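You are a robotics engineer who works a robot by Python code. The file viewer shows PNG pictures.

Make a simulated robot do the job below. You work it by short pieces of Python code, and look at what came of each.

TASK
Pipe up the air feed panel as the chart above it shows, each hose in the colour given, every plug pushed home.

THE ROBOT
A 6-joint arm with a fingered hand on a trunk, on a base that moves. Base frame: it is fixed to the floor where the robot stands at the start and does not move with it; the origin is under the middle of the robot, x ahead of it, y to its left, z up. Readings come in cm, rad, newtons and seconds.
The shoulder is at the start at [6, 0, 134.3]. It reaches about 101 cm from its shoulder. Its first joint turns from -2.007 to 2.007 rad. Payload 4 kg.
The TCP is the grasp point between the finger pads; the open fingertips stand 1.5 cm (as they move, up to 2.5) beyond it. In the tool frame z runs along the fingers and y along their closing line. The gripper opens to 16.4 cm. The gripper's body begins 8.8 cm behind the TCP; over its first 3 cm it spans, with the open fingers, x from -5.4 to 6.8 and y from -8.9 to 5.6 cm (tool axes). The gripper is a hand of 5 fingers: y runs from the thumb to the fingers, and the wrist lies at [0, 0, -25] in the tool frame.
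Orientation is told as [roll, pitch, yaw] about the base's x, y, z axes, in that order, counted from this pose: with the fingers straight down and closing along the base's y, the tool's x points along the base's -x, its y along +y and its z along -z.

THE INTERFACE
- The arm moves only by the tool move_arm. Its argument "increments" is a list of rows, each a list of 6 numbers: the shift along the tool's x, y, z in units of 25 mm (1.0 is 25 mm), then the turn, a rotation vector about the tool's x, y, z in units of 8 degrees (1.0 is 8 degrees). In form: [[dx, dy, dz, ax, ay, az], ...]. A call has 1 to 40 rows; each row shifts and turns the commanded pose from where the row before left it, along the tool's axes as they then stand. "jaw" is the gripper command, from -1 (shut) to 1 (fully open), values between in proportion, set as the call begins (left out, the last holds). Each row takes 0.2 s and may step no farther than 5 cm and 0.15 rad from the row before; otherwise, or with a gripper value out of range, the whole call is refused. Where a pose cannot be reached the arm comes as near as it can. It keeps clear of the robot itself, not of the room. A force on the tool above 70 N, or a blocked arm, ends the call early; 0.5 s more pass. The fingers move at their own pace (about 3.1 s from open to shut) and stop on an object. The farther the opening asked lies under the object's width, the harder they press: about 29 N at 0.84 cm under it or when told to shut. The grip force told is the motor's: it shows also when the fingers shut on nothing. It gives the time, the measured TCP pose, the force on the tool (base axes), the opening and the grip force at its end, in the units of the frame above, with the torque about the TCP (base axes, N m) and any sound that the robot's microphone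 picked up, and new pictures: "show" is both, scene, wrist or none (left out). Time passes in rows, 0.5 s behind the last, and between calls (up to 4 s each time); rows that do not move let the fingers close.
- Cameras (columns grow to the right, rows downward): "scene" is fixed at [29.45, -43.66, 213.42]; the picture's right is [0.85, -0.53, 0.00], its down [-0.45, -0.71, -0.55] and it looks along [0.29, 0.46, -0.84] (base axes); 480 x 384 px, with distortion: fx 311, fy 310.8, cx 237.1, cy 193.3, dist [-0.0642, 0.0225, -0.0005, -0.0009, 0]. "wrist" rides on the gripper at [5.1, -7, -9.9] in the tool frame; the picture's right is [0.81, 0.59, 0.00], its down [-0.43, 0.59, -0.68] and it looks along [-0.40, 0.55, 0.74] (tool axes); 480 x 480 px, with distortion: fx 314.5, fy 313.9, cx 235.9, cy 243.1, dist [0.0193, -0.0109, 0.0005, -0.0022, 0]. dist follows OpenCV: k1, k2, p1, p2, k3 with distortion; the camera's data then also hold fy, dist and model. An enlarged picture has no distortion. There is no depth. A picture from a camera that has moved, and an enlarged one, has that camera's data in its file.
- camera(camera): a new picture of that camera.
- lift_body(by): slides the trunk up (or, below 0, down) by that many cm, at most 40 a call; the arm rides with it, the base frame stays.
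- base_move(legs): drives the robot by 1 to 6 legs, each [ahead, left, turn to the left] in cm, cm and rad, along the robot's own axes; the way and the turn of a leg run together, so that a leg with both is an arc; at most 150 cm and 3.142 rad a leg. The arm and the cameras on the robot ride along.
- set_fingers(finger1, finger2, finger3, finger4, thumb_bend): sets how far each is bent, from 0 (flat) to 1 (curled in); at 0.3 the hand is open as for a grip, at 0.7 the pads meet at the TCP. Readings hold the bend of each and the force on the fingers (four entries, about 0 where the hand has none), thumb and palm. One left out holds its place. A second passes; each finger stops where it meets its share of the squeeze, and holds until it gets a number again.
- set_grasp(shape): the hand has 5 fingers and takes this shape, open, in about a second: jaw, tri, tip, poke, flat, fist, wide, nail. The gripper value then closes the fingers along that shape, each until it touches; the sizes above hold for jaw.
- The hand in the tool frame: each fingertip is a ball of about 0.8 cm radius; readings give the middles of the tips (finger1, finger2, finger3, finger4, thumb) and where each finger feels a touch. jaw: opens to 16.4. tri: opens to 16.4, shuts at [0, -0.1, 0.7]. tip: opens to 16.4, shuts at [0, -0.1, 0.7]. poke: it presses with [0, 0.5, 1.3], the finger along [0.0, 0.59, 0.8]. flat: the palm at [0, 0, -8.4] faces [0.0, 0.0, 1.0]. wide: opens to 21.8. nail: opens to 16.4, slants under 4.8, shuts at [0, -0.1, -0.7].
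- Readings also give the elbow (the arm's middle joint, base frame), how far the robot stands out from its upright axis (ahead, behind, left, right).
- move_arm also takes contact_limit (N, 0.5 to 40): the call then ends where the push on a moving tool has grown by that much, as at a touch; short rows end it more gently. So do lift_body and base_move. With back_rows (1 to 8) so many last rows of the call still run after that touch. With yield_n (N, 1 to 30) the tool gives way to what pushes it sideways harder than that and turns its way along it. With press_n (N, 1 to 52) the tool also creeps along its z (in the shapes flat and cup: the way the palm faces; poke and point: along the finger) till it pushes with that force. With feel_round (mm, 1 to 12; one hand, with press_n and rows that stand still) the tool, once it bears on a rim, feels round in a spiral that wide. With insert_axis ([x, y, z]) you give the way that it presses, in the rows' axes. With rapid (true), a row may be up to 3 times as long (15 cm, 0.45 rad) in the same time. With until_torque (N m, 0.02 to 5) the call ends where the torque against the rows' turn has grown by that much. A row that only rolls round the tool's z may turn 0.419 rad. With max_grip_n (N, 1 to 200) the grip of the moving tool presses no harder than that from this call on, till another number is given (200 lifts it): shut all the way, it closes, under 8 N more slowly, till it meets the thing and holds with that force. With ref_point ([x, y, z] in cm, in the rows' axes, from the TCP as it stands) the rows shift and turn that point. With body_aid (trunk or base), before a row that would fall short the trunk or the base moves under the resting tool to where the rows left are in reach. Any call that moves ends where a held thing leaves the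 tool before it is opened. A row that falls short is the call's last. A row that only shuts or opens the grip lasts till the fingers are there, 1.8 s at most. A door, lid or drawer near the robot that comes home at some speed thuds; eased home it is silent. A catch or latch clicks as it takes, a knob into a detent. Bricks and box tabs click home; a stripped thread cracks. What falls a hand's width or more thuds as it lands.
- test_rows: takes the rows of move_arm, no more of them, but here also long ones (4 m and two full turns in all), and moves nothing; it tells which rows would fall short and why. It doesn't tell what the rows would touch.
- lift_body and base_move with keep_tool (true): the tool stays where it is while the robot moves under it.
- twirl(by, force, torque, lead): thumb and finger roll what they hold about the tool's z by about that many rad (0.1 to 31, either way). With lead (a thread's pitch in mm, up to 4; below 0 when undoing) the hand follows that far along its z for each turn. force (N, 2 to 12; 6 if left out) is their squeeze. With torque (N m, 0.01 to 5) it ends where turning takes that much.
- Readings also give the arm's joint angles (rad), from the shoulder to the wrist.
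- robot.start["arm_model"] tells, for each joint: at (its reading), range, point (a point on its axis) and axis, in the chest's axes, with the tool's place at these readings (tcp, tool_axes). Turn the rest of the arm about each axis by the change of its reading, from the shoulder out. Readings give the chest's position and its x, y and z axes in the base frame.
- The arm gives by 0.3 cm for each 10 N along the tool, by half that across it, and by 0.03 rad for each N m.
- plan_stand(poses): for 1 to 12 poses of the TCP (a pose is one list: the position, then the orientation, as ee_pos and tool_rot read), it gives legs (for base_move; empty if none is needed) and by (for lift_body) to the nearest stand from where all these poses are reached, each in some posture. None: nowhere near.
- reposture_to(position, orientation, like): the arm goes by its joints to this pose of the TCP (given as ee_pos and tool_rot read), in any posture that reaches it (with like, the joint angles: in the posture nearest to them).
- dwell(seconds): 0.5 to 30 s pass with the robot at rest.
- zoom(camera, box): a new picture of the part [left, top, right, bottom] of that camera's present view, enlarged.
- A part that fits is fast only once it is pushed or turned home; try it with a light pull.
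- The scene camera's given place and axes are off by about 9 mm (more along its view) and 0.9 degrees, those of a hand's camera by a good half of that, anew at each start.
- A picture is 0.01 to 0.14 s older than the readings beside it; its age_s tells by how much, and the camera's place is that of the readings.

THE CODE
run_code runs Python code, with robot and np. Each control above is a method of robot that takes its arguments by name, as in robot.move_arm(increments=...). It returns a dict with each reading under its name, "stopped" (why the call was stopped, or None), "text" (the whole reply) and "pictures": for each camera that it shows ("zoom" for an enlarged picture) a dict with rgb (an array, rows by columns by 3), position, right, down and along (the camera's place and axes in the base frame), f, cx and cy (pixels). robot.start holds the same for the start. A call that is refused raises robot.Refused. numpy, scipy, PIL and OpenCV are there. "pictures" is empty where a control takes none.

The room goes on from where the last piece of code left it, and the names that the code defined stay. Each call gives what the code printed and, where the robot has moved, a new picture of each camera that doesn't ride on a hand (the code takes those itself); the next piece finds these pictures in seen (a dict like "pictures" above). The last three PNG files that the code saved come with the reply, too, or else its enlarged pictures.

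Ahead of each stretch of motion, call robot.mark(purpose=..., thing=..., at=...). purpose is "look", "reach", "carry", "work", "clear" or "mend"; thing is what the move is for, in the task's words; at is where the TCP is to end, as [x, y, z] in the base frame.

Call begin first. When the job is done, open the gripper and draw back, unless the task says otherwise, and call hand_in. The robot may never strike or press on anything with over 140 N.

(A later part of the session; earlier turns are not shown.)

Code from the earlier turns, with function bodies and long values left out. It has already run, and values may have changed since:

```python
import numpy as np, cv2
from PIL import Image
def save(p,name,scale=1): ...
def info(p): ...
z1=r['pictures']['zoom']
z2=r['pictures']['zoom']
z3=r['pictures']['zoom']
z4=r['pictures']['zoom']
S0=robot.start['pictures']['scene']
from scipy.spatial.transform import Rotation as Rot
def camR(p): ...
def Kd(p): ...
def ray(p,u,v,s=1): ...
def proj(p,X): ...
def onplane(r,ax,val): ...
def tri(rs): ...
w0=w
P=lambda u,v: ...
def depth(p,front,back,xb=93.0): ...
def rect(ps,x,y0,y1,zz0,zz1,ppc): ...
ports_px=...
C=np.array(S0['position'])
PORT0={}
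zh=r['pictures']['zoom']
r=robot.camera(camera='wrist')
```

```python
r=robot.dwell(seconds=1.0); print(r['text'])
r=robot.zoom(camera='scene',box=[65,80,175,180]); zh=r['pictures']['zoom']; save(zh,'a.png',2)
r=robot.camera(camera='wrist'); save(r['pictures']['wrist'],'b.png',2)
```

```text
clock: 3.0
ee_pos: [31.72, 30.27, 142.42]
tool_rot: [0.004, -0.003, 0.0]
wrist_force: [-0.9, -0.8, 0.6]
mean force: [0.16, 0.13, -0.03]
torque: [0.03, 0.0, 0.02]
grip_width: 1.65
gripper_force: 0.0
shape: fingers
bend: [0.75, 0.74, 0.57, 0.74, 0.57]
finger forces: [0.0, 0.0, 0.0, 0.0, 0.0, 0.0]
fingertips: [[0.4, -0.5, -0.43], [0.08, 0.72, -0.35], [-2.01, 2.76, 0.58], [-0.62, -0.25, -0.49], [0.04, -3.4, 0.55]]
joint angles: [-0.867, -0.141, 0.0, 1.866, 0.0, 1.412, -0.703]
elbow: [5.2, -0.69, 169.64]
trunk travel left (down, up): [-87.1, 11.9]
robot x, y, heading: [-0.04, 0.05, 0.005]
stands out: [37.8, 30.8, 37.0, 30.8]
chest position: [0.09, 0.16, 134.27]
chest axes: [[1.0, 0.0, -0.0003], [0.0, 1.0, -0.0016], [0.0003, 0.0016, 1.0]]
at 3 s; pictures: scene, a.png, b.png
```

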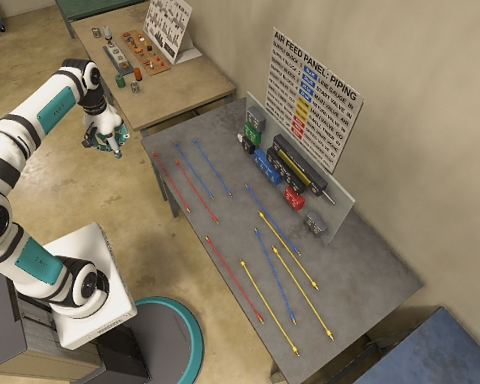

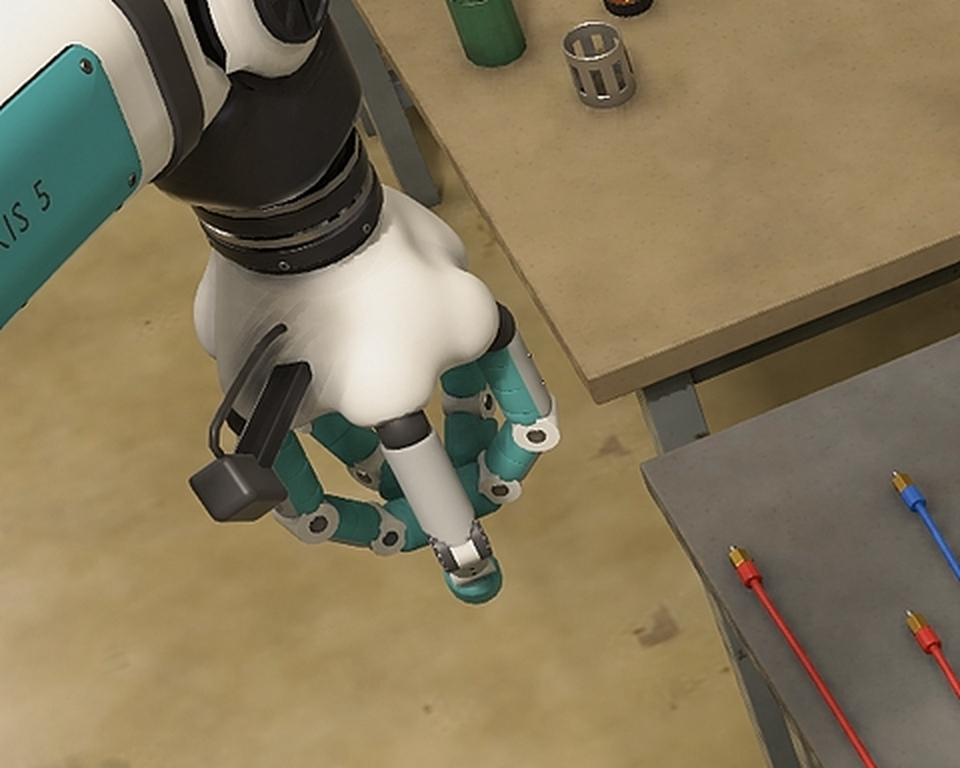

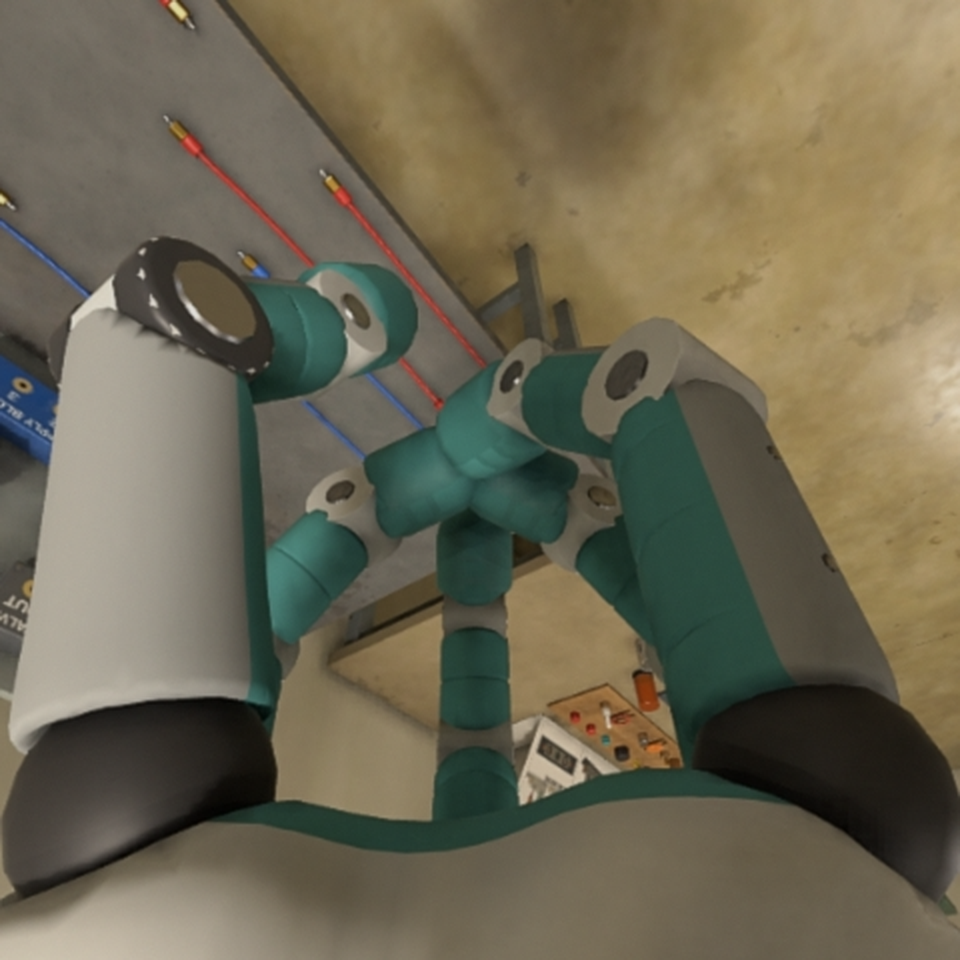

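```python
r=robot.set_grasp(shape='poke'); print(r['text'])
r=robot.zoom(camera='scene',box=[65,80,175,180]); zh=r['pictures']['zoom']; save(zh,'a.png',2)
r=robot.camera(camera='wrist'); save(r['pictures']['wrist'],'b.png',2)
```

```text
clock: 4.7
ee_pos: [31.72, 30.27, 142.42]
tool_rot: [0.004, -0.003, 0.0]
wrist_force: [-0.5, 0.2, 0.5]
torque: [0.02, -0.02, 0.01]
grip_width: 0.01
gripper_force: 0.1
shape: poke
bend: [0.76, 0.75, 0.76, 0.75, 0.85]
finger forces: [0.0, 0.0, 0.0, 0.1, 0.0, 0.1]
fingertips: [[2.4, -0.81, -3.1], [1.5, 2.04, -2.85], [-1.52, 2.17, -2.96], [-2.22, -0.77, -2.79], [0.03, 0.44, 0.37]]
joint angles: [-0.867, -0.141, 0.0, 1.866, 0.0, 1.412, -0.703]
elbow: [5.2, -0.69, 169.64]
trunk travel left (down, up): [-87.1, 11.9]
robot x, y, heading: [-0.04, 0.05, 0.005]
stands out: [40.0, 30.8, 37.9, 30.8]
chest position: [0.09, 0.16, 134.27]
chest axes: [[1.0, 0.0, -0.0003], [0.0, 1.0, -0.0016], [0.0003, 0.0016, 1.0]]
at 5 s; pictures: scene, a.png, b.png
```

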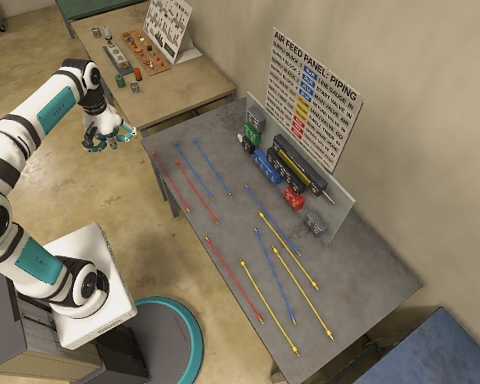

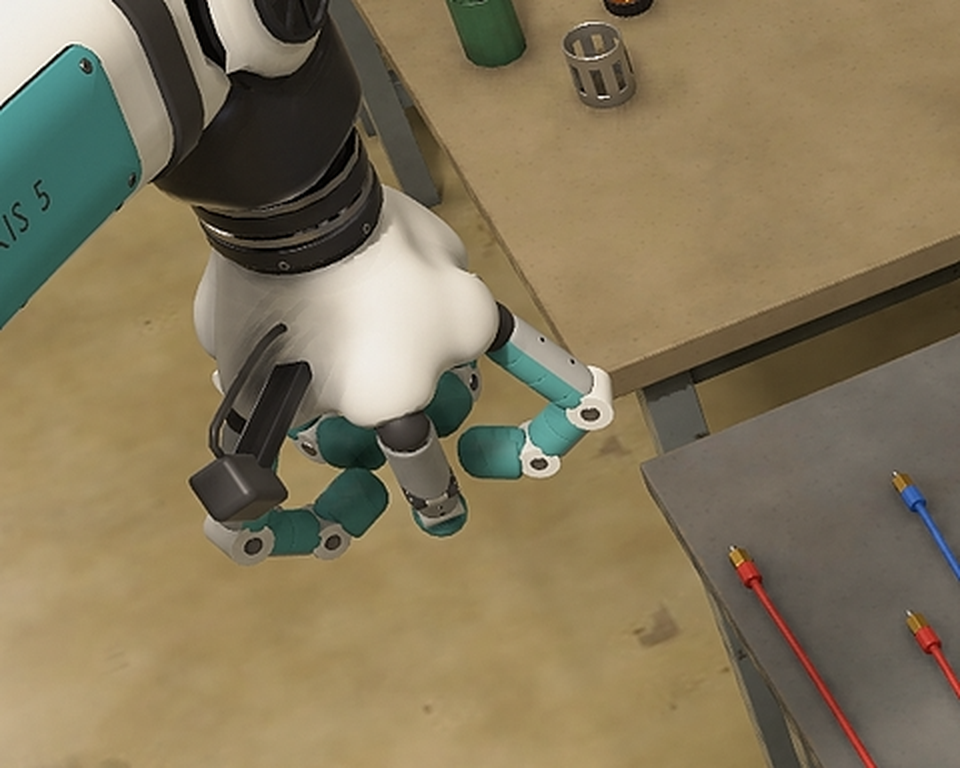

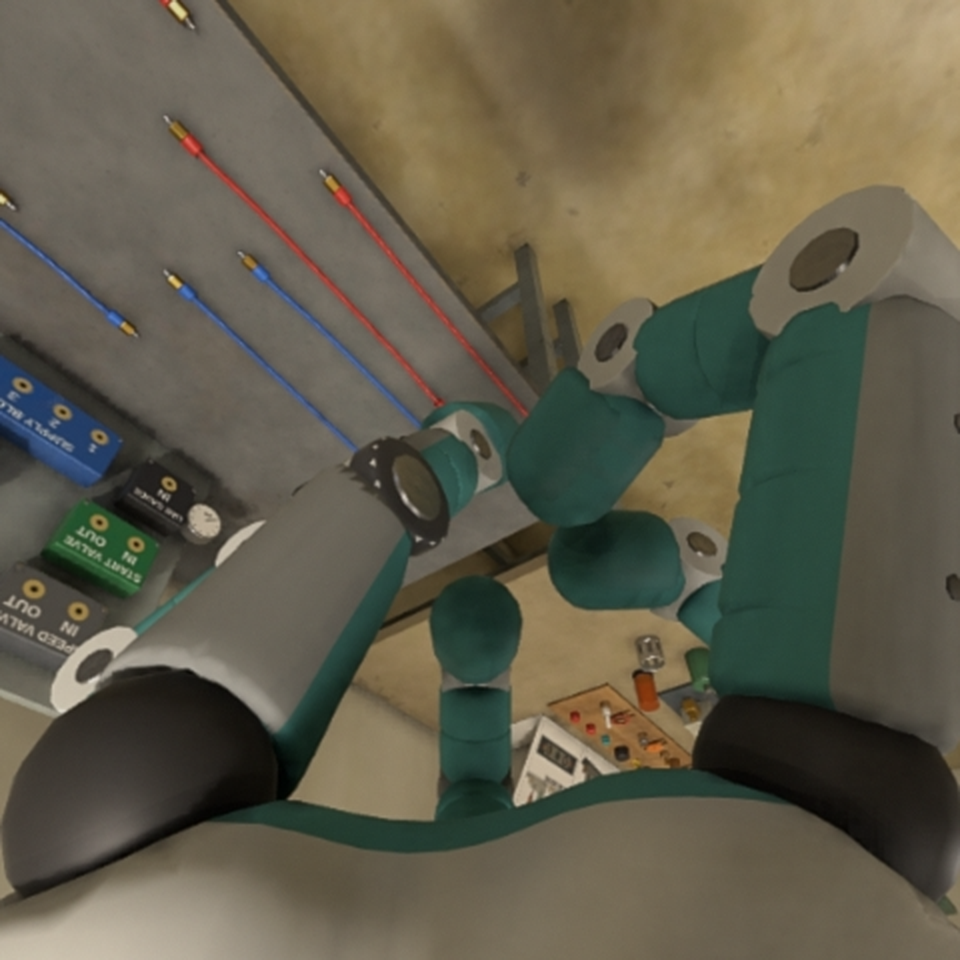

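```python
WC={'position':np.array([5.1,-7,-9.9]),'right':np.array([0.809,0.588,0]),'down':np.array([-0.428,0.590,-0.684]),'along':np.array([-0.402,0.553,0.729]),'f':314.5,'fy':313.9,'cx':235.9,'cy':243.1,'dist':np.array([0.0193,-0.0109,0.0005,-0.0022,0])}
R0=np.diag([-1.,1,-1])
def Rtool(rpy): return Rot.from_euler('xyz',rpy).as_matrix()@R0
Rt=Rtool(robot.start['tool_rot']); print((np.array(w0['position'])-robot.start['ee_pos'])@Rt); print(Rt.T@camR(w0))
def fpl(u,v,az,off):
    o,d=ray(WC,u,v,2); e=np.array([np.cos(np.radians(az)),np.sin(np.radians(az)),0]); n=np.array([-e[1],e[0],0]); s=np.sign(o@n)
    X=o+d*((s*off-o@n)/(d@n)); return np.array([X@e,X[2]])
for n,az,a,b,t in [('open',-18,(851,245),(826,71),(9,.7)),('.74',-18,(630,378),(520,373),(.64,-.33)),('poke',-18,(824,258),(611,342),(2.53,-3.1)),('t open',-90,(106,245),(120,70),(9.04,.72)),('t .57',-90,(216,299),(355,311),(3.4,.55)),('t poke',-90,(415,483),(479,443),(-.44,.37))]:
    A=fpl(*a,az,.8);B=fpl(*b,az,.7);print(n,A,B,t,np.linalg.norm(A-B),np.linalg.norm(B-t))
```

```text
[ 4.99  -7.2   -9.894]
[[ 0.809 -0.433 -0.398]
 [ 0.588  0.596  0.548]
 [-0.    -0.677  0.736]]
open [ 7.168 -4.031] [ 8.275 -0.879] (9, 0.7) 3.3407412550026425 1.7379811229827227
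.74 [ 4.562 -3.06 ] [ 2.446 -0.206] (0.64, -0.33) 3.5528443389116604 1.8098918311524228
poke [ 6.945 -3.901] [ 4.394 -1.831] (2.53, -3.1) 3.2850257689527 2.2552266750977528
t open [ 7.068 -3.858] [ 8.24  -0.767] (9.04, 0.72) 3.305598443101974 1.6888741520364898
t .57 [ 6.003 -3.24 ] [ 4.163 -0.547] (3.4, 0.55) 3.261891097273863 1.3361104232748722
t poke [ 2.492 -3.238] [ 0.729 -0.501] (-0.44, 0.37) 3.2551672535361464 1.4579589370591175
at 5 s; pictures: none, as the robot has not moved
```

```python
def brief(r,keys=('stopped','clock','ee_pos','tool_rot','wrist_force','torque','bend','finger forces','fingertips','joint angles')):
    for k in keys:
        if k in r: print(k,r[k])
    for l in r['text'].split('\n'):
        if not any(l.startswith(k) for k in ('clock','ee_pos','tool_rot','wrist_force','torque','grip_width','gripper_force','shape','bend','finger forces','fingertips','joint angles','elbow','trunk','robot x','stands out','chest')): print('  >',l)
r=robot.set_fingers(finger1=1,finger3=0.62,thumb_bend=0.62); brief(r)
r=robot.zoom(camera='scene',box=[65,80,175,180]); zh=r['pictures']['zoom']; save(zh,'a.png',2)
r=robot.camera(camera='wrist'); save(r['pictures']['wrist'],'b.png',2)
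```

```text
stopped None
clock 6.0
ee_pos [31.72, 30.27, 142.42]
tool_rot [0.004, -0.003, 0.0]
wrist_force [0.2, -0.1, -0.1]
torque [0.01, 0.01, -0.01]
bend [0.81, 0.76, 0.8, 0.75, 0.35]
finger forces [0.0, 0.1, 0.1, 0.0, 0.1, 0.0]
fingertips [[0.6, -0.32, -2.25], [1.58, 2.12, -3.25], [-0.69, 0.58, -2.15], [-2.6, -0.7, -3.26], [0.08, -2.85, 1.0]]
joint angles [-0.867, -0.141, 0.0, 1.866, 0.0, 1.412, -0.703]
  > mean force: [0.09, -0.09, -0.02]
at 6 s; pictures: scene, a.png, b.png
```

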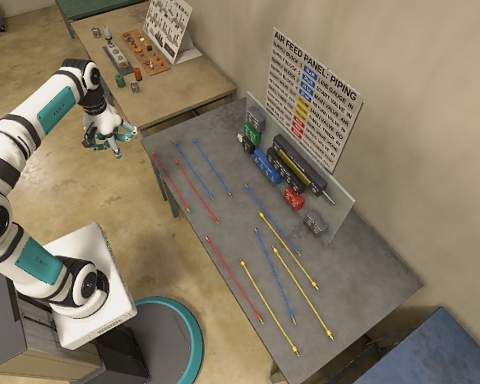

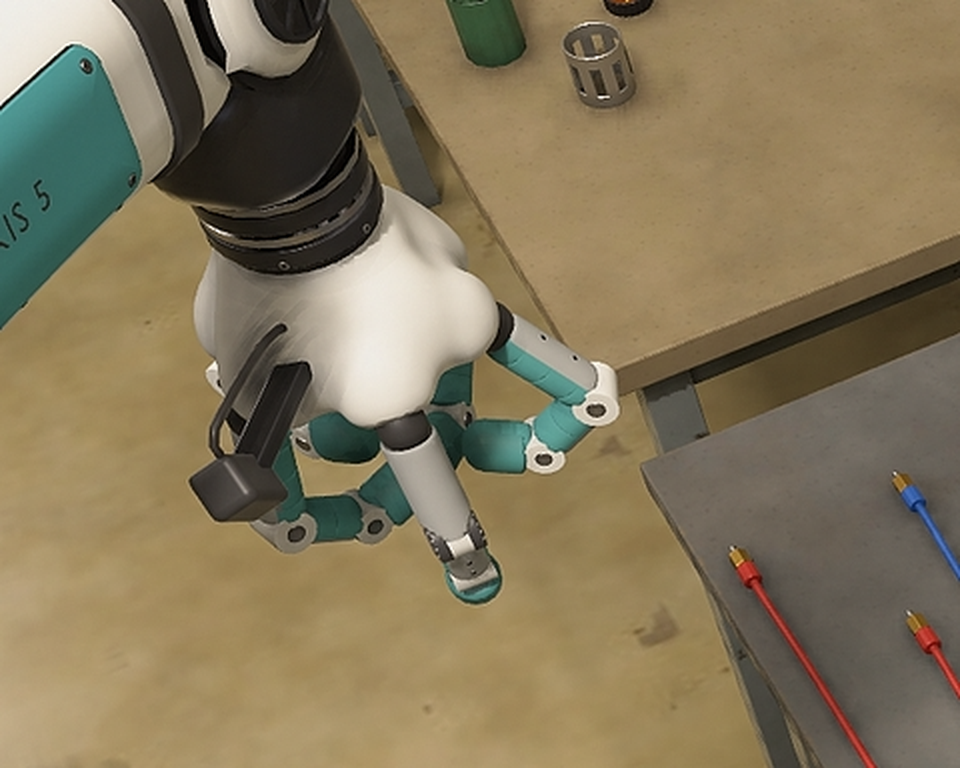

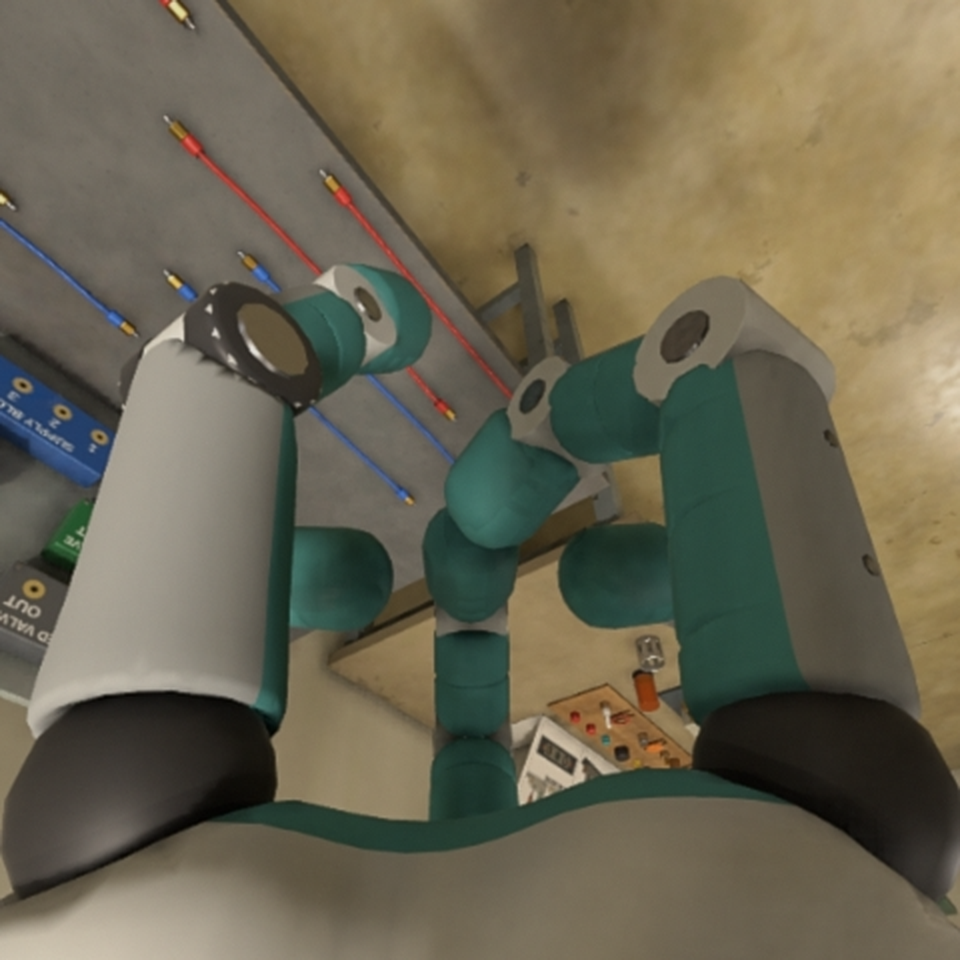

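```python
r=robot.dwell(seconds=1.0); brief(r)
```

```text
stopped None
clock 7.0
ee_pos [31.72, 30.27, 142.42]
tool_rot [0.004, -0.003, 0.0]
wrist_force [-0.5, -0.7, -0.4]
torque [-0.01, 0.03, 0.0]
bend [0.89, 0.76, 0.74, 0.75, 0.63]
finger forces [0.0, 0.0, 0.1, 0.0, 0.0, 0.0]
fingertips [[-0.68, 0.23, -3.12], [1.58, 2.12, -3.25], [-0.65, 0.95, -0.83], [-2.6, -0.7, -3.26], [0.06, -2.16, 0.44]]
joint angles [-0.867, -0.141, 0.0, 1.866, 0.0, 1.412, -0.703]
  > mean force: [0.12, -0.15, 0.13]
at 7 s; pictures: scene
```

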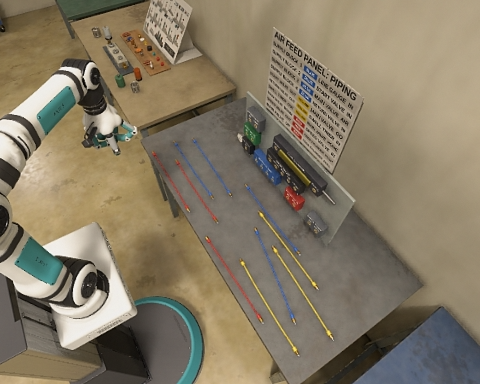

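```python
r=robot.dwell(seconds=1.5); brief(r)
r=robot.zoom(camera='scene',box=[65,80,175,180]); zh=r['pictures']['zoom']; save(zh,'a.png',2)
r=robot.camera(camera='wrist'); save(r['pictures']['wrist'],'b.png',2)
```

```text
stopped None
clock 8.4
ee_pos [31.72, 30.27, 142.42]
tool_rot [0.004, -0.003, 0.0]
wrist_force [0.4, 0.0, 0.1]
torque [0.02, 0.02, 0.01]
bend [1.0, 0.76, 0.62, 0.75, 0.63]
finger forces [0.0, 0.1, 0.0, 0.0, 0.0, 0.1]
fingertips [[-1.96, 0.64, -4.74], [1.58, 2.12, -3.25], [-1.39, 1.94, 0.6], [-2.6, -0.7, -3.26], [0.06, -2.16, 0.44]]
joint angles [-0.867, -0.141, 0.0, 1.866, 0.0, 1.412, -0.703]
  > mean force: [0.01, 0.0, -0.09]
at 8 s; pictures: scene, a.png, b.png
```

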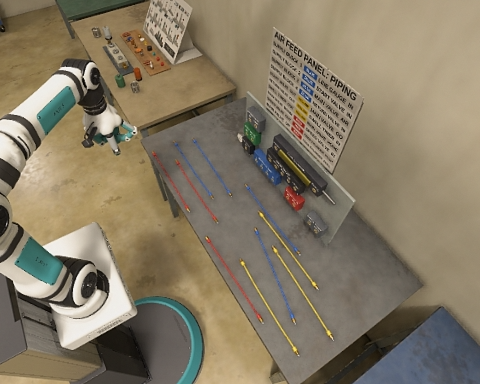

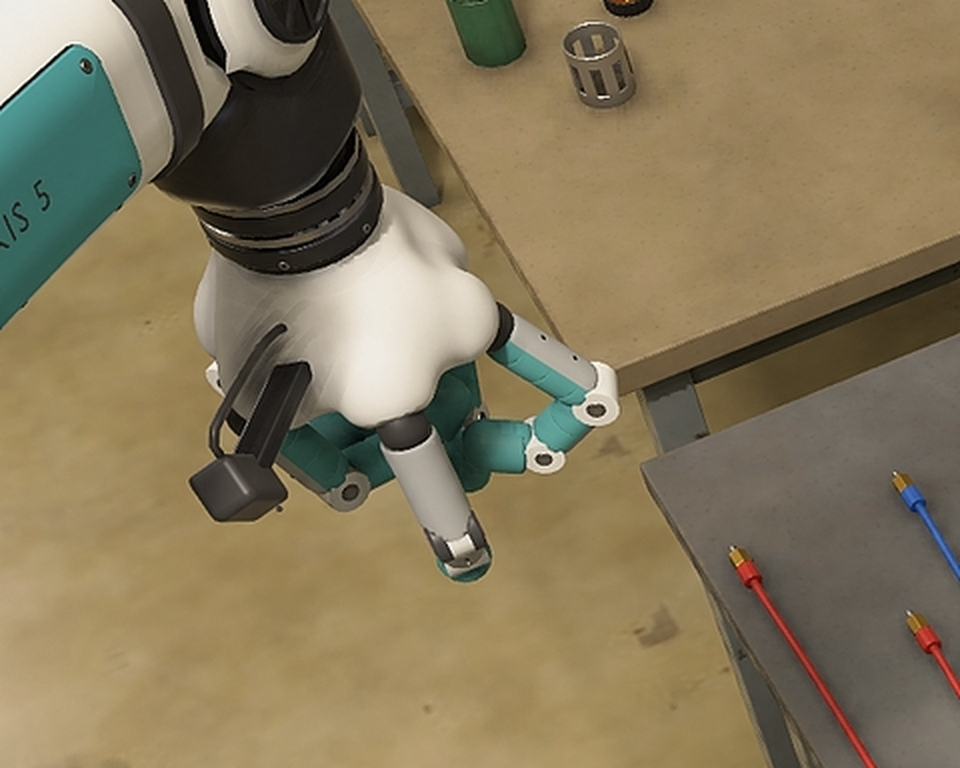

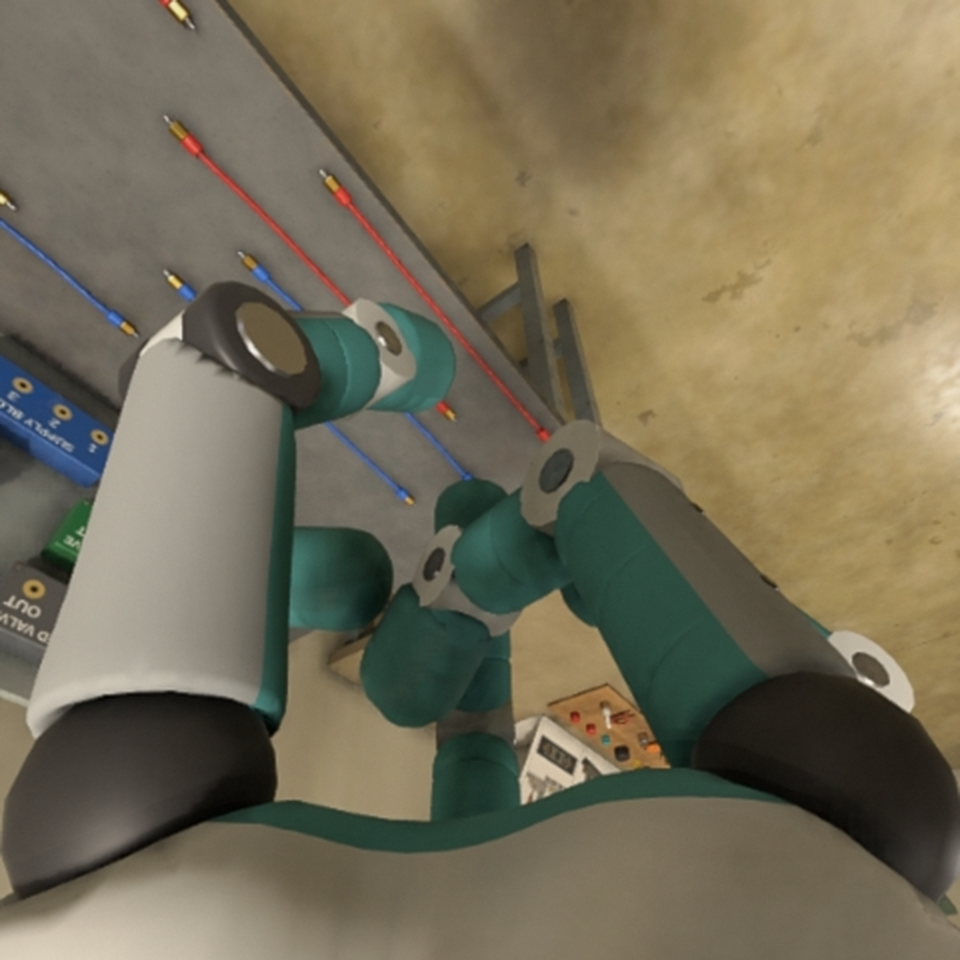

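```python
from scipy.optimize import least_squares
AM=robot.start['arm_model']; Q0=np.array(AM['at']); QR=np.array(AM['range']); JP=np.array(AM['point']); JA=np.array(AM['axis']); TCP0=np.array(AM['tcp']); TA0=np.array(AM['tool_axes']).T
JI=[0,1,3,4,5,6]
def orth(M):
    U,_,Vt=np.linalg.svd(M); return U@Vt
TA0=orth(TA0)
def fk(q,chest,pts=False):
    R=np.eye(3);t=np.zeros(3);out=[]
    for i in JI:
        out.append(R@JP[i]+t+chest)
        Ri=Rot.from_rotvec(JA[i]/np.linalg.norm(JA[i])*(q[i]-Q0[i])).as_matrix()
        t=t+R@(JP[i]-Ri@JP[i]);R=R@Ri
    if pts: return R@TCP0+t+chest,R@TA0,out
    return R@TCP0+t+chest,R@TA0
def ik(p,R,chest,q0):
    def f(x):
        q=np.zeros(7);q[JI]=x;pp,RR=fk(q,chest)
        return np.r_[pp-p,30*Rot.from_matrix(RR@R.T).as_rotvec(),0.002*(x-np.array(q0)[JI])]
    s=least_squares(f,np.array(q0)[JI],method='lm');q=np.zeros(7);q[JI]=s.x
    return q,np.linalg.norm(s.fun[:6])
def margin(q): return min(min(q[i]-QR[i,0],QR[i,1]-q[i]) for i in JI)
c18,s18=np.cos(np.radians(18)),np.sin(np.radians(18))
def Rgrip(yaw,theta,pitch=0.,roll=0.):
    # yaw: heading of pin (deg); theta: slant of tool from vertical; pitch: pin raised (deg)
    th=np.radians(theta); a=np.array([1.,0,0]);l=np.array([0,1.,0]);n=np.array([0,0,1.])
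    z=np.sin(th)*a-np.cos(th)*n;u=np.cos(th)*a+np.sin(th)*n;v=-l
    R=np.array([c18*u-s18*v,s18*u+c18*v,z]).T
    return Rot.from_euler('xyz',[roll,-pitch,yaw],degrees=True).as_matrix()@R
G=np.array([-0.447,-0.145,0.55])
def tcp_for(g,R): return np.array(g,float)-R@G
def rpy(R): return Rot.from_matrix(R@R0.T).as_euler('xyz')
TH=48
def tryp(name,g,yaw,chest):
    R=Rgrip(yaw,TH);p=tcp_for(g,R)
    q,e=ik(p,R,np.array(chest,float),[0,0.8,0,1.3,np.radians(yaw),-0.7,1.0]); print(name,'q',np.degrees(q[JI]).round(0),'err %.2f marg %.0f'%(e,np.degrees(margin(q))))
for chest in ([12,32,146],[12,32,138]):
    print(chest)
    tryp('b2n',[70.8,29,86],-92,chest);tryp('b2f',[72.4,68.5,86],88,chest);tryp('b1n',[62.5,32.8,86],-90,chest);tryp('r1n',[49.3,32,86],-90,chest);tryp('r2n',[57.5,20,86],-90,chest)
    tryp('back',[52,40,86],170,chest);tryp('back',[56,55,86],140,chest)
    for k in ('GAUGE','S1','S2','START_IN','GO','SPEED_IN','SPEED_OUT','PUSH'): tryp(k,PORT0[k]-[2.2,0,0],0,chest)
```

```text
[12, 32, 146]
b2n q [ -16.   97.   57. -234.  -60.   43.] err 0.00 marg -70
b2f q [-19.  98.  54. -97. -44. 111.] err 0.00 marg 37
b1n q [ -24.   91.   76. -237.  -55.   56.] err 0.00 marg -73
r1n q [ -31.   87.   97. -242.  -46.   77.] err 0.00 marg -78
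r2n q [ -10.   87.   92. -259.  -48.   71.] err 0.00 marg -95
back q [ -5.  93.  66. 192. -68.  78.] err 0.00 marg -28
back q [-12.  94.  64. 221. -63.  91.] err 0.00 marg -57
GAUGE q [-14.  82.  79.  21. -29.  62.] err 0.00 marg 52
S1 q [ -3.  81.  82.   5. -31.  70.] err 0.00 marg 50
S2 q [  2.  81.  82.  -3. -31.  73.] err 0.00 marg 50
START_IN q [-13.  65.  92.  23. -27.  61.] err 0.00 marg 54
GO q [  8.  65.  94. -12. -27.  78.] err 0.00 marg 53
SPEED_IN q [-11.  50. 102.  24. -21.  57.] err 0.00 marg 45
SPEED_OUT q [ -6.  50. 103.  13. -21.  64.] err 0.00 marg 44
PUSH q [ 11.  50. 102. -23. -21.  86.] err 0.00 marg 45
[12, 32, 138]
b2n q [ -16.   83.   73. -235.  -59.   45.] err 0.00 marg -71
b2f q [-19.  84.  70. -95. -44. 108.] err 0.00 marg 37
b1n q [ -24.   78.   89. -237.  -55.   57.] err 0.00 marg -73
r1n q [ -31.   74.  109. -242.  -46.   76.] err 0.00 marg -78
r2n q [ -10.   74.  104. -259.  -48.   70.] err 0.00 marg -95
back q [ -5.  80.  80. 192. -67.  78.] err 0.00 marg -28
back q [-12.  81.  78. 221. -62.  91.] err 0.00 marg -57
GAUGE q [-14.  70.  89.  23. -28.  61.] err 0.00 marg 53
S1 q [ -3.  69.  92.   5. -29.  70.] err 0.00 marg 52
S2 q [  2.  69.  92.  -3. -29.  73.] err 0.00 marg 52
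START_IN q [-13.  54.  99.  27. -23.  56.] err 0.00 marg 48
GO q [  8.  54. 101. -15. -23.  80.] err 0.00 marg 46
SPEED_IN q [-11.  40. 105.  35. -15.  46.] err 0.00 marg 42
SPEED_OUT q [ -6.  39. 106.  19. -14.  57.] err 0.00 marg 41
PUSH q [ 11.  40. 105. -33. -15.  97.] err 0.00 marg 42
at 8 s; pictures: none, as the robot has not moved
```

```python
VIEWS=[]   # stored wrist views for calibration
def snap(tag,r=None,boxes=()):
    rr=robot.camera(camera='wrist'); p=rr['pictures']['wrist']
    v={'tag':tag,'full':p,'zooms':[robot.zoom(camera='wrist',box=[int(x) for x in b])['pictures']['zoom'] for b in boxes],'pos':np.array(LAST['ee_pos']),'R':Rtool(LAST['tool_rot'])}
    VIEWS.append(v); return v
robot.mark(purpose='reach',thing='blue hose for SUPPLY BLOCK 1',at=[70.8,29,86])
LAST=robot.set_grasp(shape='poke'); brief(LAST,('bend','fingertips'))
v=snap('start',boxes=[(0,170,160,330)]); save(v['zooms'][0],'a.png',2)
LAST=robot.lift_body(by=11.5); brief(LAST)
LAST=robot.set_fingers(finger4=1,finger3=0.63,thumb_bend=0.63); brief(LAST,('bend','fingertips'))
LAST=robot.base_move(legs=[[12,32,0]]); print(LAST['text'])
v=snap('stand'); save(v['full'],'b.png',2)
```

```text
bend [0.76, 0.76, 0.75, 0.75, 0.81]
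fingertips [[2.56, -0.82, -3.21], [1.58, 2.12, -3.25], [-1.54, 2.15, -3.09], [-2.6, -0.7, -3.26], [0.03, 0.02, 0.73]]
stopped None
clock 11.3
ee_pos [31.63, 30.39, 153.81]
tool_rot [0.004, -0.003, 0.0]
wrist_force [0.2, -0.7, 0.2]
torque [-0.02, -0.02, 0.03]
bend [0.75, 0.76, 0.76, 0.75, 0.81]
finger forces [0.1, 0.0, 0.1, 0.0, 0.0, 0.0]
fingertips [[2.55, -0.97, -3.16], [1.58, 2.12, -3.25], [-1.65, 2.22, -3.22], [-2.6, -0.7, -3.26], [0.03, 0.02, 0.73]]
joint angles [-0.867, -0.143, 0.0, 1.866, 0.0, 1.412, -0.703]
bend [0.75, 0.76, 0.81, 0.8, 0.33]
fingertips [[2.55, -0.97, -3.16], [1.58, 2.12, -3.25], [-0.33, 0.82, -2.59], [-0.9, -0.54, -2.4], [-0.01, -3.09, 1.23]]
  > mean force: [0.04, 0.02, 0.26]
clock: 15.2
ee_pos: [43.55, 62.52, 153.97]
tool_rot: [0.002, -0.003, -0.002]
wrist_force: [0.7, 0.2, -0.2]
torque: [0.02, 0.0, 0.01]
grip_width: 3.11
gripper_force: 0.0
shape: fingers
bend: [0.75, 0.76, 0.79, 0.79, 0.63]
finger forces: [0.0, 0.0, 0.0, 0.0, 0.0, 0.1]
fingertips: [[2.55, -0.97, -3.16], [1.58, 2.12, -3.25], [0.07, 0.64, -1.71], [-0.28, -0.54, -1.69], [0.05, -1.93, 0.44]]
joint angles: [-0.869, -0.141, 0.0, 1.864, 0.0, 1.412, -0.703]
elbow: [17.28, 31.23, 181.36]
trunk travel left (down, up): [-98.6, 0.4]
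robot x, y, heading: [12.08, 31.95, 0.003]
stands out: [38.1, 33.5, 38.1, 30.9]
chest position: [11.99, 32.38, 145.79]
chest axes: [[1.0, -0.0028, -0.0005], [0.0028, 1.0, -0.0021], [0.0005, 0.0021, 1.0]]
at 15 s; pictures: scene, a.png, b.png
```

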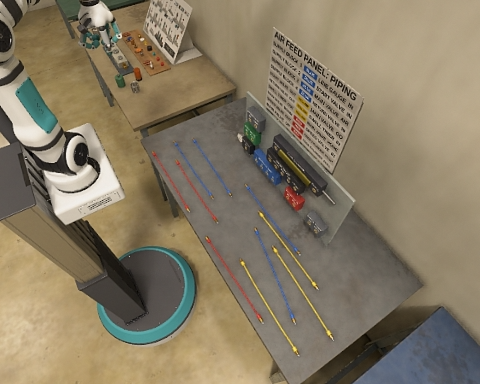

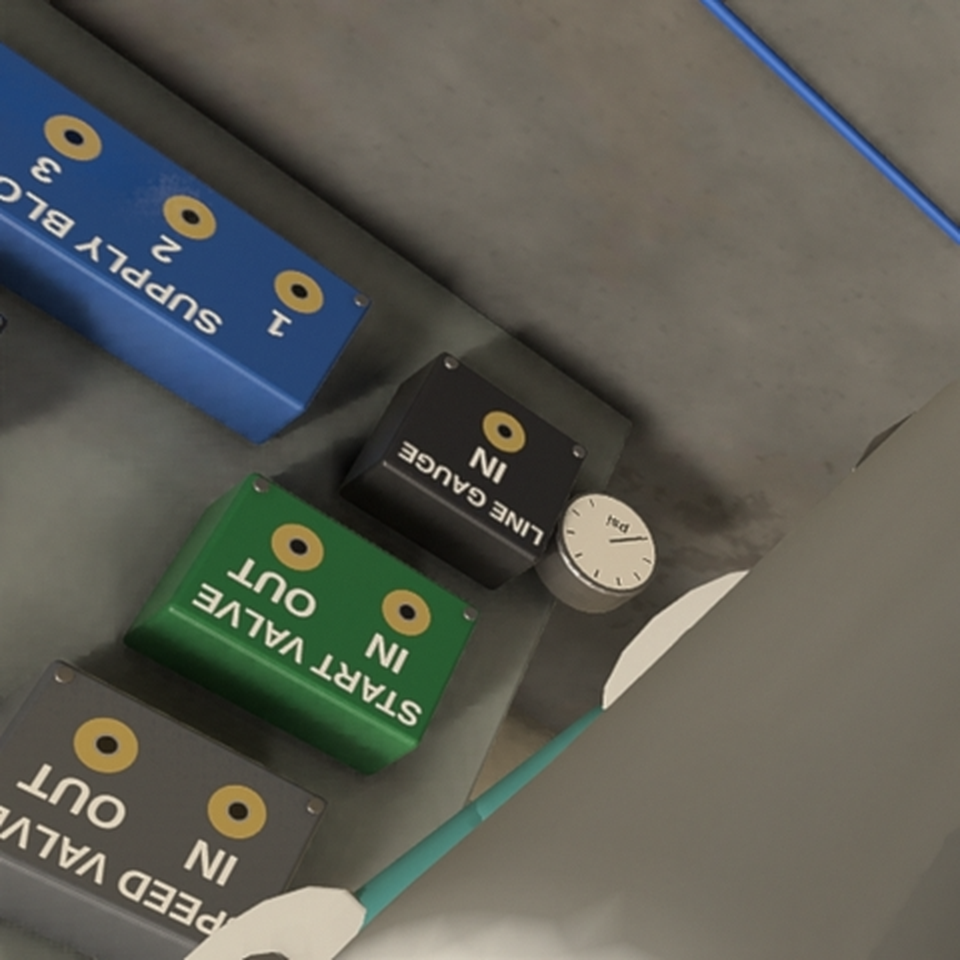

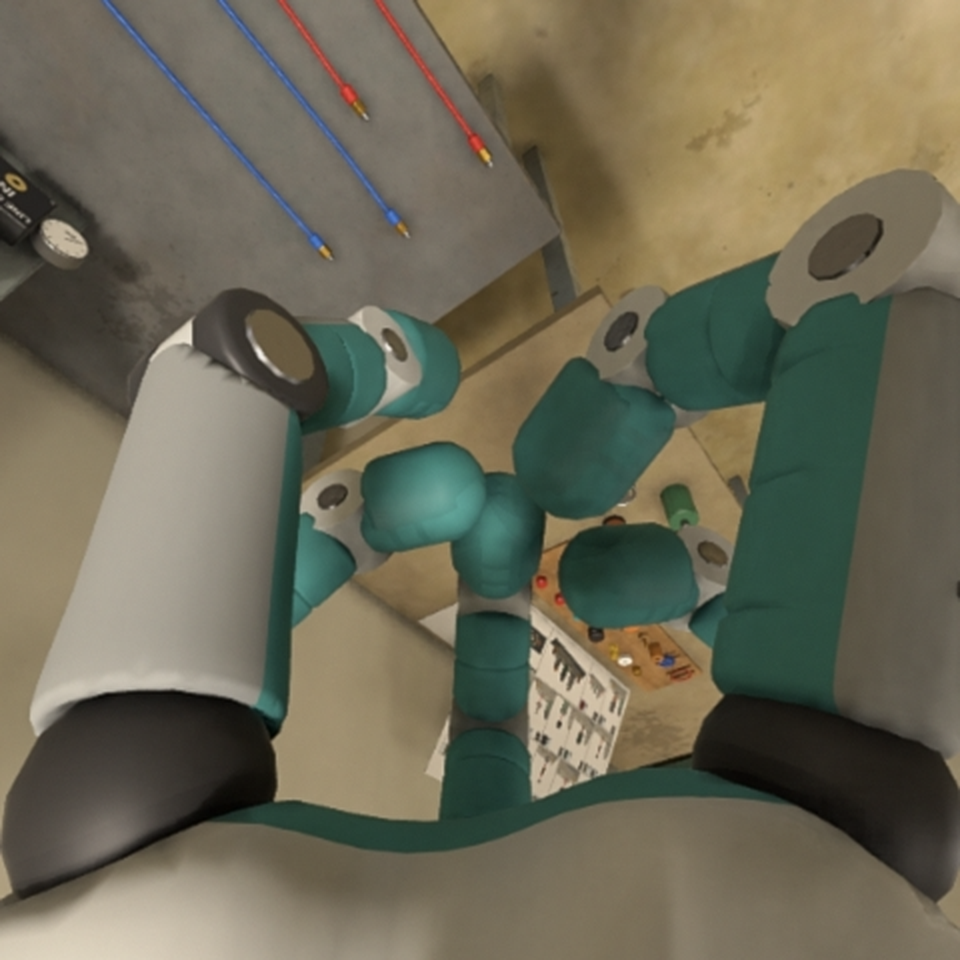

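```python
v=VIEWS[0]; zz=v['zooms'][0]
obs={'S3':(73,137),'S2':(190,216),'S1':(299,291),'GAUGE':(504,431),'START_OUT':(298,547),'START_IN':(407,611),'SPEED_OUT':(106,744),'SPEED_IN':(238,811)}
for k,uv in obs.items(): print(k,tri([ray(zz,*uv,2),(C,(PORT0[k]-C)/np.linalg.norm(PORT0[k]-C))]))
LAST=robot.set_fingers(finger4=0.62); brief(LAST,('bend','fingertips'))
def chest(): return np.array(LAST['chest position'])
R=Rgrip(-92,TH); p=tcp_for([70.9,31,95],R)
q1,e=ik(p,R,chest(),[-.3,1.5,0,1.2,2.2,-1,0.75]); print(np.degrees(q1),e)
q0=np.array(LAST['joint angles'])
for s in np.linspace(0,1,11):
    pp,RR,pts=fk(q0+s*(q1-q0),chest(),True); print(round(s,1),pp,pts[4],np.linalg.norm(np.cross(pp-LAST['ee_pos'],(p-LAST['ee_pos'])/np.linalg.norm(p-LAST['ee_pos']))).round(1))
```

```text
S3 (array([90.402, 25.967, 92.628]), [0.4, 0.4])
S2 (array([90.361, 30.591, 92.637]), [0.33, 0.33])
S1 (array([90.332, 35.223, 92.669]), [0.28, 0.28])
GAUGE (array([90.257, 44.836, 92.698]), [0.18, 0.18])
START_OUT (array([ 90.53 ,  40.195, 102.993]), [0.2, 0.2])
START_IN (array([ 90.556,  44.841, 102.912]), [0.13, 0.13])
SPEED_OUT (array([ 90.776,  38.301, 113.365]), [0.18, 0.18])
SPEED_IN (array([ 90.826,  43.004, 113.301]), [0.15, 0.15])
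bend [0.75, 0.76, 0.71, 0.67, 0.63]
fingertips [[2.55, -0.97, -3.16], [1.58, 2.12, -3.25], [-0.9, 1.2, -0.08], [-1.85, -0.55, 0.13], [0.05, -1.93, 0.44]]
  > mean force: [-0.11, -0.11, 0.2]
[-18.029  81.284   0.     73.207 126.528 -60.452  44.261] 2.8030411603831824e-08
0.0 [ 43.507  62.286 153.969] [ 43.386  62.119 178.969] 0.1
0.1 [ 47.658  70.806 150.648] [ 48.528  64.387 174.795] 9.9
0.2 [ 53.753  77.649 147.789] [ 53.633  65.836 169.822] 19.2
0.3 [ 61.82   81.755 144.648] [ 58.515  66.417 164.113] 27.5
0.4 [ 71.08   82.224 140.427] [ 62.98   66.119 157.749] 34.2
0.5 [ 80.051  78.617 134.581] [ 66.839  64.965 150.833] 38.2
0.6 [ 86.895  71.192 127.053] [ 69.914  63.017 143.48 ] 38.5
0.7 [ 89.92   60.981 118.356] [ 72.041  60.372 135.821] 34.3
0.8 [ 88.092  49.641 109.465] [ 73.087  57.157 127.996] 25.8
0.9 [ 81.395  39.101 101.567] [ 72.946  53.527 120.155] 13.8
1.0 [70.904 31.094 95.717] [ 71.552  49.657 112.452] 0.0
at 16 s; pictures: scene
```

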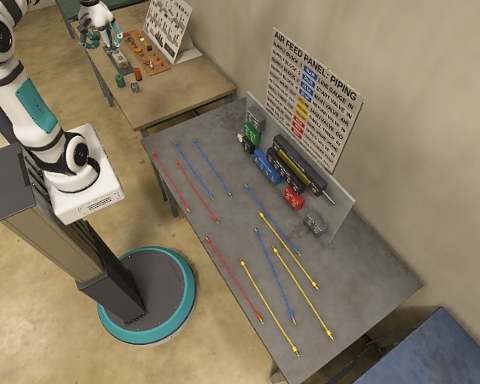

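```python
for g,yaw in (([62,45,112],-15),([60,42,110],-20),([64,46,114],-5)):
    R=Rgrip(yaw,TH); p=tcp_for(g,R)
    qa,e=ik(p,R,chest(),[-.3,0.9,0,2,0.5,-0.6,0.9]); print(np.degrees(qa),e,margin(qa))
    for s in np.linspace(0,1,6):
        pp,RR,pts=fk(q0+s*(qa-q0),chest(),True); print('  ',round(s,1),pp,pts[4],np.linalg.norm(np.cross(pp-LAST['ee_pos'],(p-LAST['ee_pos'])/np.linalg.norm(p-LAST['ee_pos']))).round(1))
```

```text
[-34.119  41.228   0.    136.797  50.596 -46.729  69.813] 1.423779192233381e-07 0.17807636895678502
   0.0 [ 43.507  62.286 153.969] [ 43.386  62.119 178.969] 0.1
   0.2 [ 48.167  69.356 143.334] [ 47.689  63.571 167.652] 10.7
   0.4 [ 53.519  71.825 133.361] [ 49.988  62.527 156.298] 17.0
   0.6 [ 58.978  68.306 124.079] [ 50.078  59.472 145.708] 17.7
   0.8 [ 62.438  58.658 116.505] [ 47.987  55.02  136.579] 11.7
   1.0 [ 61.909  45.025 112.717] [ 43.968  49.833 129.452] 0.0
[-33.431  44.825   0.    138.177  51.441 -49.839  75.026] 1.609325261451827e-07 0.15398447357787814
   0.0 [ 43.507  62.286 153.969] [ 43.386  62.119 178.969] 0.1
   0.2 [ 48.269  69.344 142.582] [ 47.906  63.649 166.923] 11.3
   0.4 [ 53.577  71.397 131.804] [ 50.146  62.386 154.871] 18.1
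   0.6 [ 58.716  67.052 121.836] [ 49.888  58.92  143.767] 18.7
   0.8 [ 61.444  56.381 114.014] [ 47.207  53.99  134.426] 12.4
   1.0 [ 59.911  42.032 110.717] [ 42.458  48.386 127.452] 0.0
[-29.339  37.312   0.    138.197  36.942 -44.336  68.235] 1.1564376545850643e-07 0.15364106555839996
   0.0 [ 43.507  62.286 153.969] [ 43.386  62.119 178.969] 0.1
   0.2 [ 49.172  67.879 143.602] [ 47.954  62.808 168.052] 9.2
   0.4 [ 54.963  69.35  133.98 ] [ 50.591  61.09  157.169] 14.5
   0.6 [ 60.327  65.884 125.393] [ 51.022  57.533 147.043] 14.9
   0.8 [ 63.793  57.573 118.559] [ 49.218  52.813 138.306] 9.8
   1.0 [ 63.906  46.008 114.717] [ 45.403  47.628 131.452] 0.0
at 16 s; pictures: none, as the robot has not moved
```

```python
from scipy.spatial.transform import Slerp
from scipy.interpolate import CubicSpline, PchipInterpolator
from scipy.spatial.transform import RotationSpline
class St: pass
CMD=St()
def meas(r=None):
    r=r or LAST; return np.array(r['ee_pos'],float),Rtool(r['tool_rot'])
def rows_from(poses):
    p,R=CMD.p.copy(),CMD.R.copy();rows=[]
    for pn,Rn in poses:
        d=R.T@(pn-p)/2.5; w=Rot.from_matrix(R.T@Rn).as_rotvec()/np.radians(8)
        rows.append([float(x) for x in np.r_[d,w]]); p,R=pn,Rn
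    return rows
def plan(wps,vmax=3.5,wmax=0.12,ease=True,nmin=1):
    # wps: list of (pinch point, R); smooth path from the commanded pose
    gs=[CMD.p+CMD.R@G]+[np.array(g,float) for g,_ in wps]; Rs=[CMD.R]+[R for _,R in wps]
    ds=[max(np.linalg.norm(gs[i+1]-gs[i])/vmax,Rot.from_matrix(Rs[i].T@Rs[i+1]).magnitude()/wmax,1e-3) for i in range(len(wps))]
    t=np.r_[0,np.cumsum(ds)]; P=PchipInterpolator(t,np.array(gs)) if len(t)>2 else (lambda x: gs[0]+(gs[1]-gs[0])*x/t[-1])
    S=Slerp(t,Rot.from_matrix(np.array(Rs)))
    n=max(nmin,int(np.ceil(t[-1]))+(2 if ease and t[-1]>2 else 0))
    while True:
        wv=np.ones(n)
        if ease and n>=4: wv[0]=wv[-1]=0.35; wv[1]=wv[-2]=0.75
        s=np.minimum(np.cumsum(wv)/wv.sum()*t[-1],t[-1])
        poses=[]
        for x in s:
            R=S([x]).as_matrix()[0]; poses.append((np.array(P(x))-R@G,R))
        rw=np.array(rows_from(poses))
        if np.linalg.norm(rw[:,:3],axis=1).max()*2.5<4.8 and np.linalg.norm(rw[:,3:],axis=1).max()*np.radians(8)<0.147: return poses
        n+=1
def check(poses,verbose=False):
    q=np.array(LAST['joint angles']);mm=9;dq=0;q5=9
    for p,R in poses:
        qn,e=ik(p,R,chest(),q); mm=min(mm,margin(qn)); dq=max(dq,np.abs(qn-q).max()); q5=min(q5,abs(qn[5])); q=qn
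        if e>0.05: mm=-9
        if verbose: print(p,np.degrees(q[JI]).round(0))
    print('rows',len(poses),'margin %.0f deg, max dq %.2f, min|q5| %.0f, end q'%(np.degrees(mm),dq,np.degrees(q5)),np.degrees(q[JI]).round(0)); return mm
def run(poses,**kw):
    global LAST
    for i in range(0,len(poses),40):
        ch=poses[i:i+40]
        LAST=robot.move_arm(increments=rows_from(ch),**kw)
        if LAST['stopped'] or 'short' in LAST['text']:
            CMD.p,CMD.R=meas(); print('STOP',LAST['stopped']); break
        CMD.p,CMD.R=ch[-1][0].copy(),ch[-1][1].copy()
    pm,Rm=meas(); print('t',LAST['clock'],'g',pm+Rm@G,'dp',pm-CMD.p,'dr',np.degrees(Rot.from_matrix(Rm@CMD.R.T).as_rotvec()).round(2),'F',LAST['wrist_force'])
    brief(LAST,()); return LAST
def go(wps,vmax=3.5,wmax=0.12,ease=True,nmin=1,**kw):
    poses=plan(wps,vmax,wmax,ease,nmin)
    if check(poses)<0.02: raise RuntimeError('joint margin')
    return run(poses,**kw)
LAST=robot.set_fingers(finger4=1); brief(LAST,('bend','fingertips'))
R=Rgrip(-5,TH); p=tcp_for([64,46,114],R)
LAST=robot.reposture_to(position=[float(x) for x in p],orientation=[float(x) for x in rpy(R)],like=[float(x) for x in qa]); brief(LAST)
CMD.p,CMD.R=p,R; print(p,rpy(R))
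v=snap('way1'); save(v['full'],'a.png',2)
r=robot.zoom(camera='scene',box=[160,60,300,200]); save(r['pictures']['zoom'],'b.png',2)
```

```text
bend [0.75, 0.75, 0.63, 0.91, 0.63]
fingertips [[2.55, -0.97, -3.16], [1.6, 2.2, -3.21], [-1.29, 1.78, 0.75], [1.78, 0.46, -3.11], [0.05, -1.93, 0.44]]
  > mean force: [0.17, 0.09, 0.13]
stopped None
clock 22.2
ee_pos [63.95, 46.11, 114.81]
tool_rot [0.328, 0.783, -2.777]
wrist_force [0.5, -0.4, 0.1]
torque [0.03, 0.01, 0.01]
bend [0.75, 0.75, 0.63, 1.0, 0.63]
finger forces [0.0, 0.0, 0.1, 0.0, 0.0, 0.0]
fingertips [[2.55, -0.97, -3.16], [1.6, 2.2, -3.21], [-1.29, 1.78, 0.75], [2.0, 0.58, -4.69], [0.05, -1.93, 0.44]]
joint angles [-0.51, 0.648, 0.0, 2.414, 0.635, -0.77, 1.196]
[ 63.906  46.008 114.717] [ 0.331  0.785 -2.777]
at 22 s; pictures: scene, a.png, b.png
```

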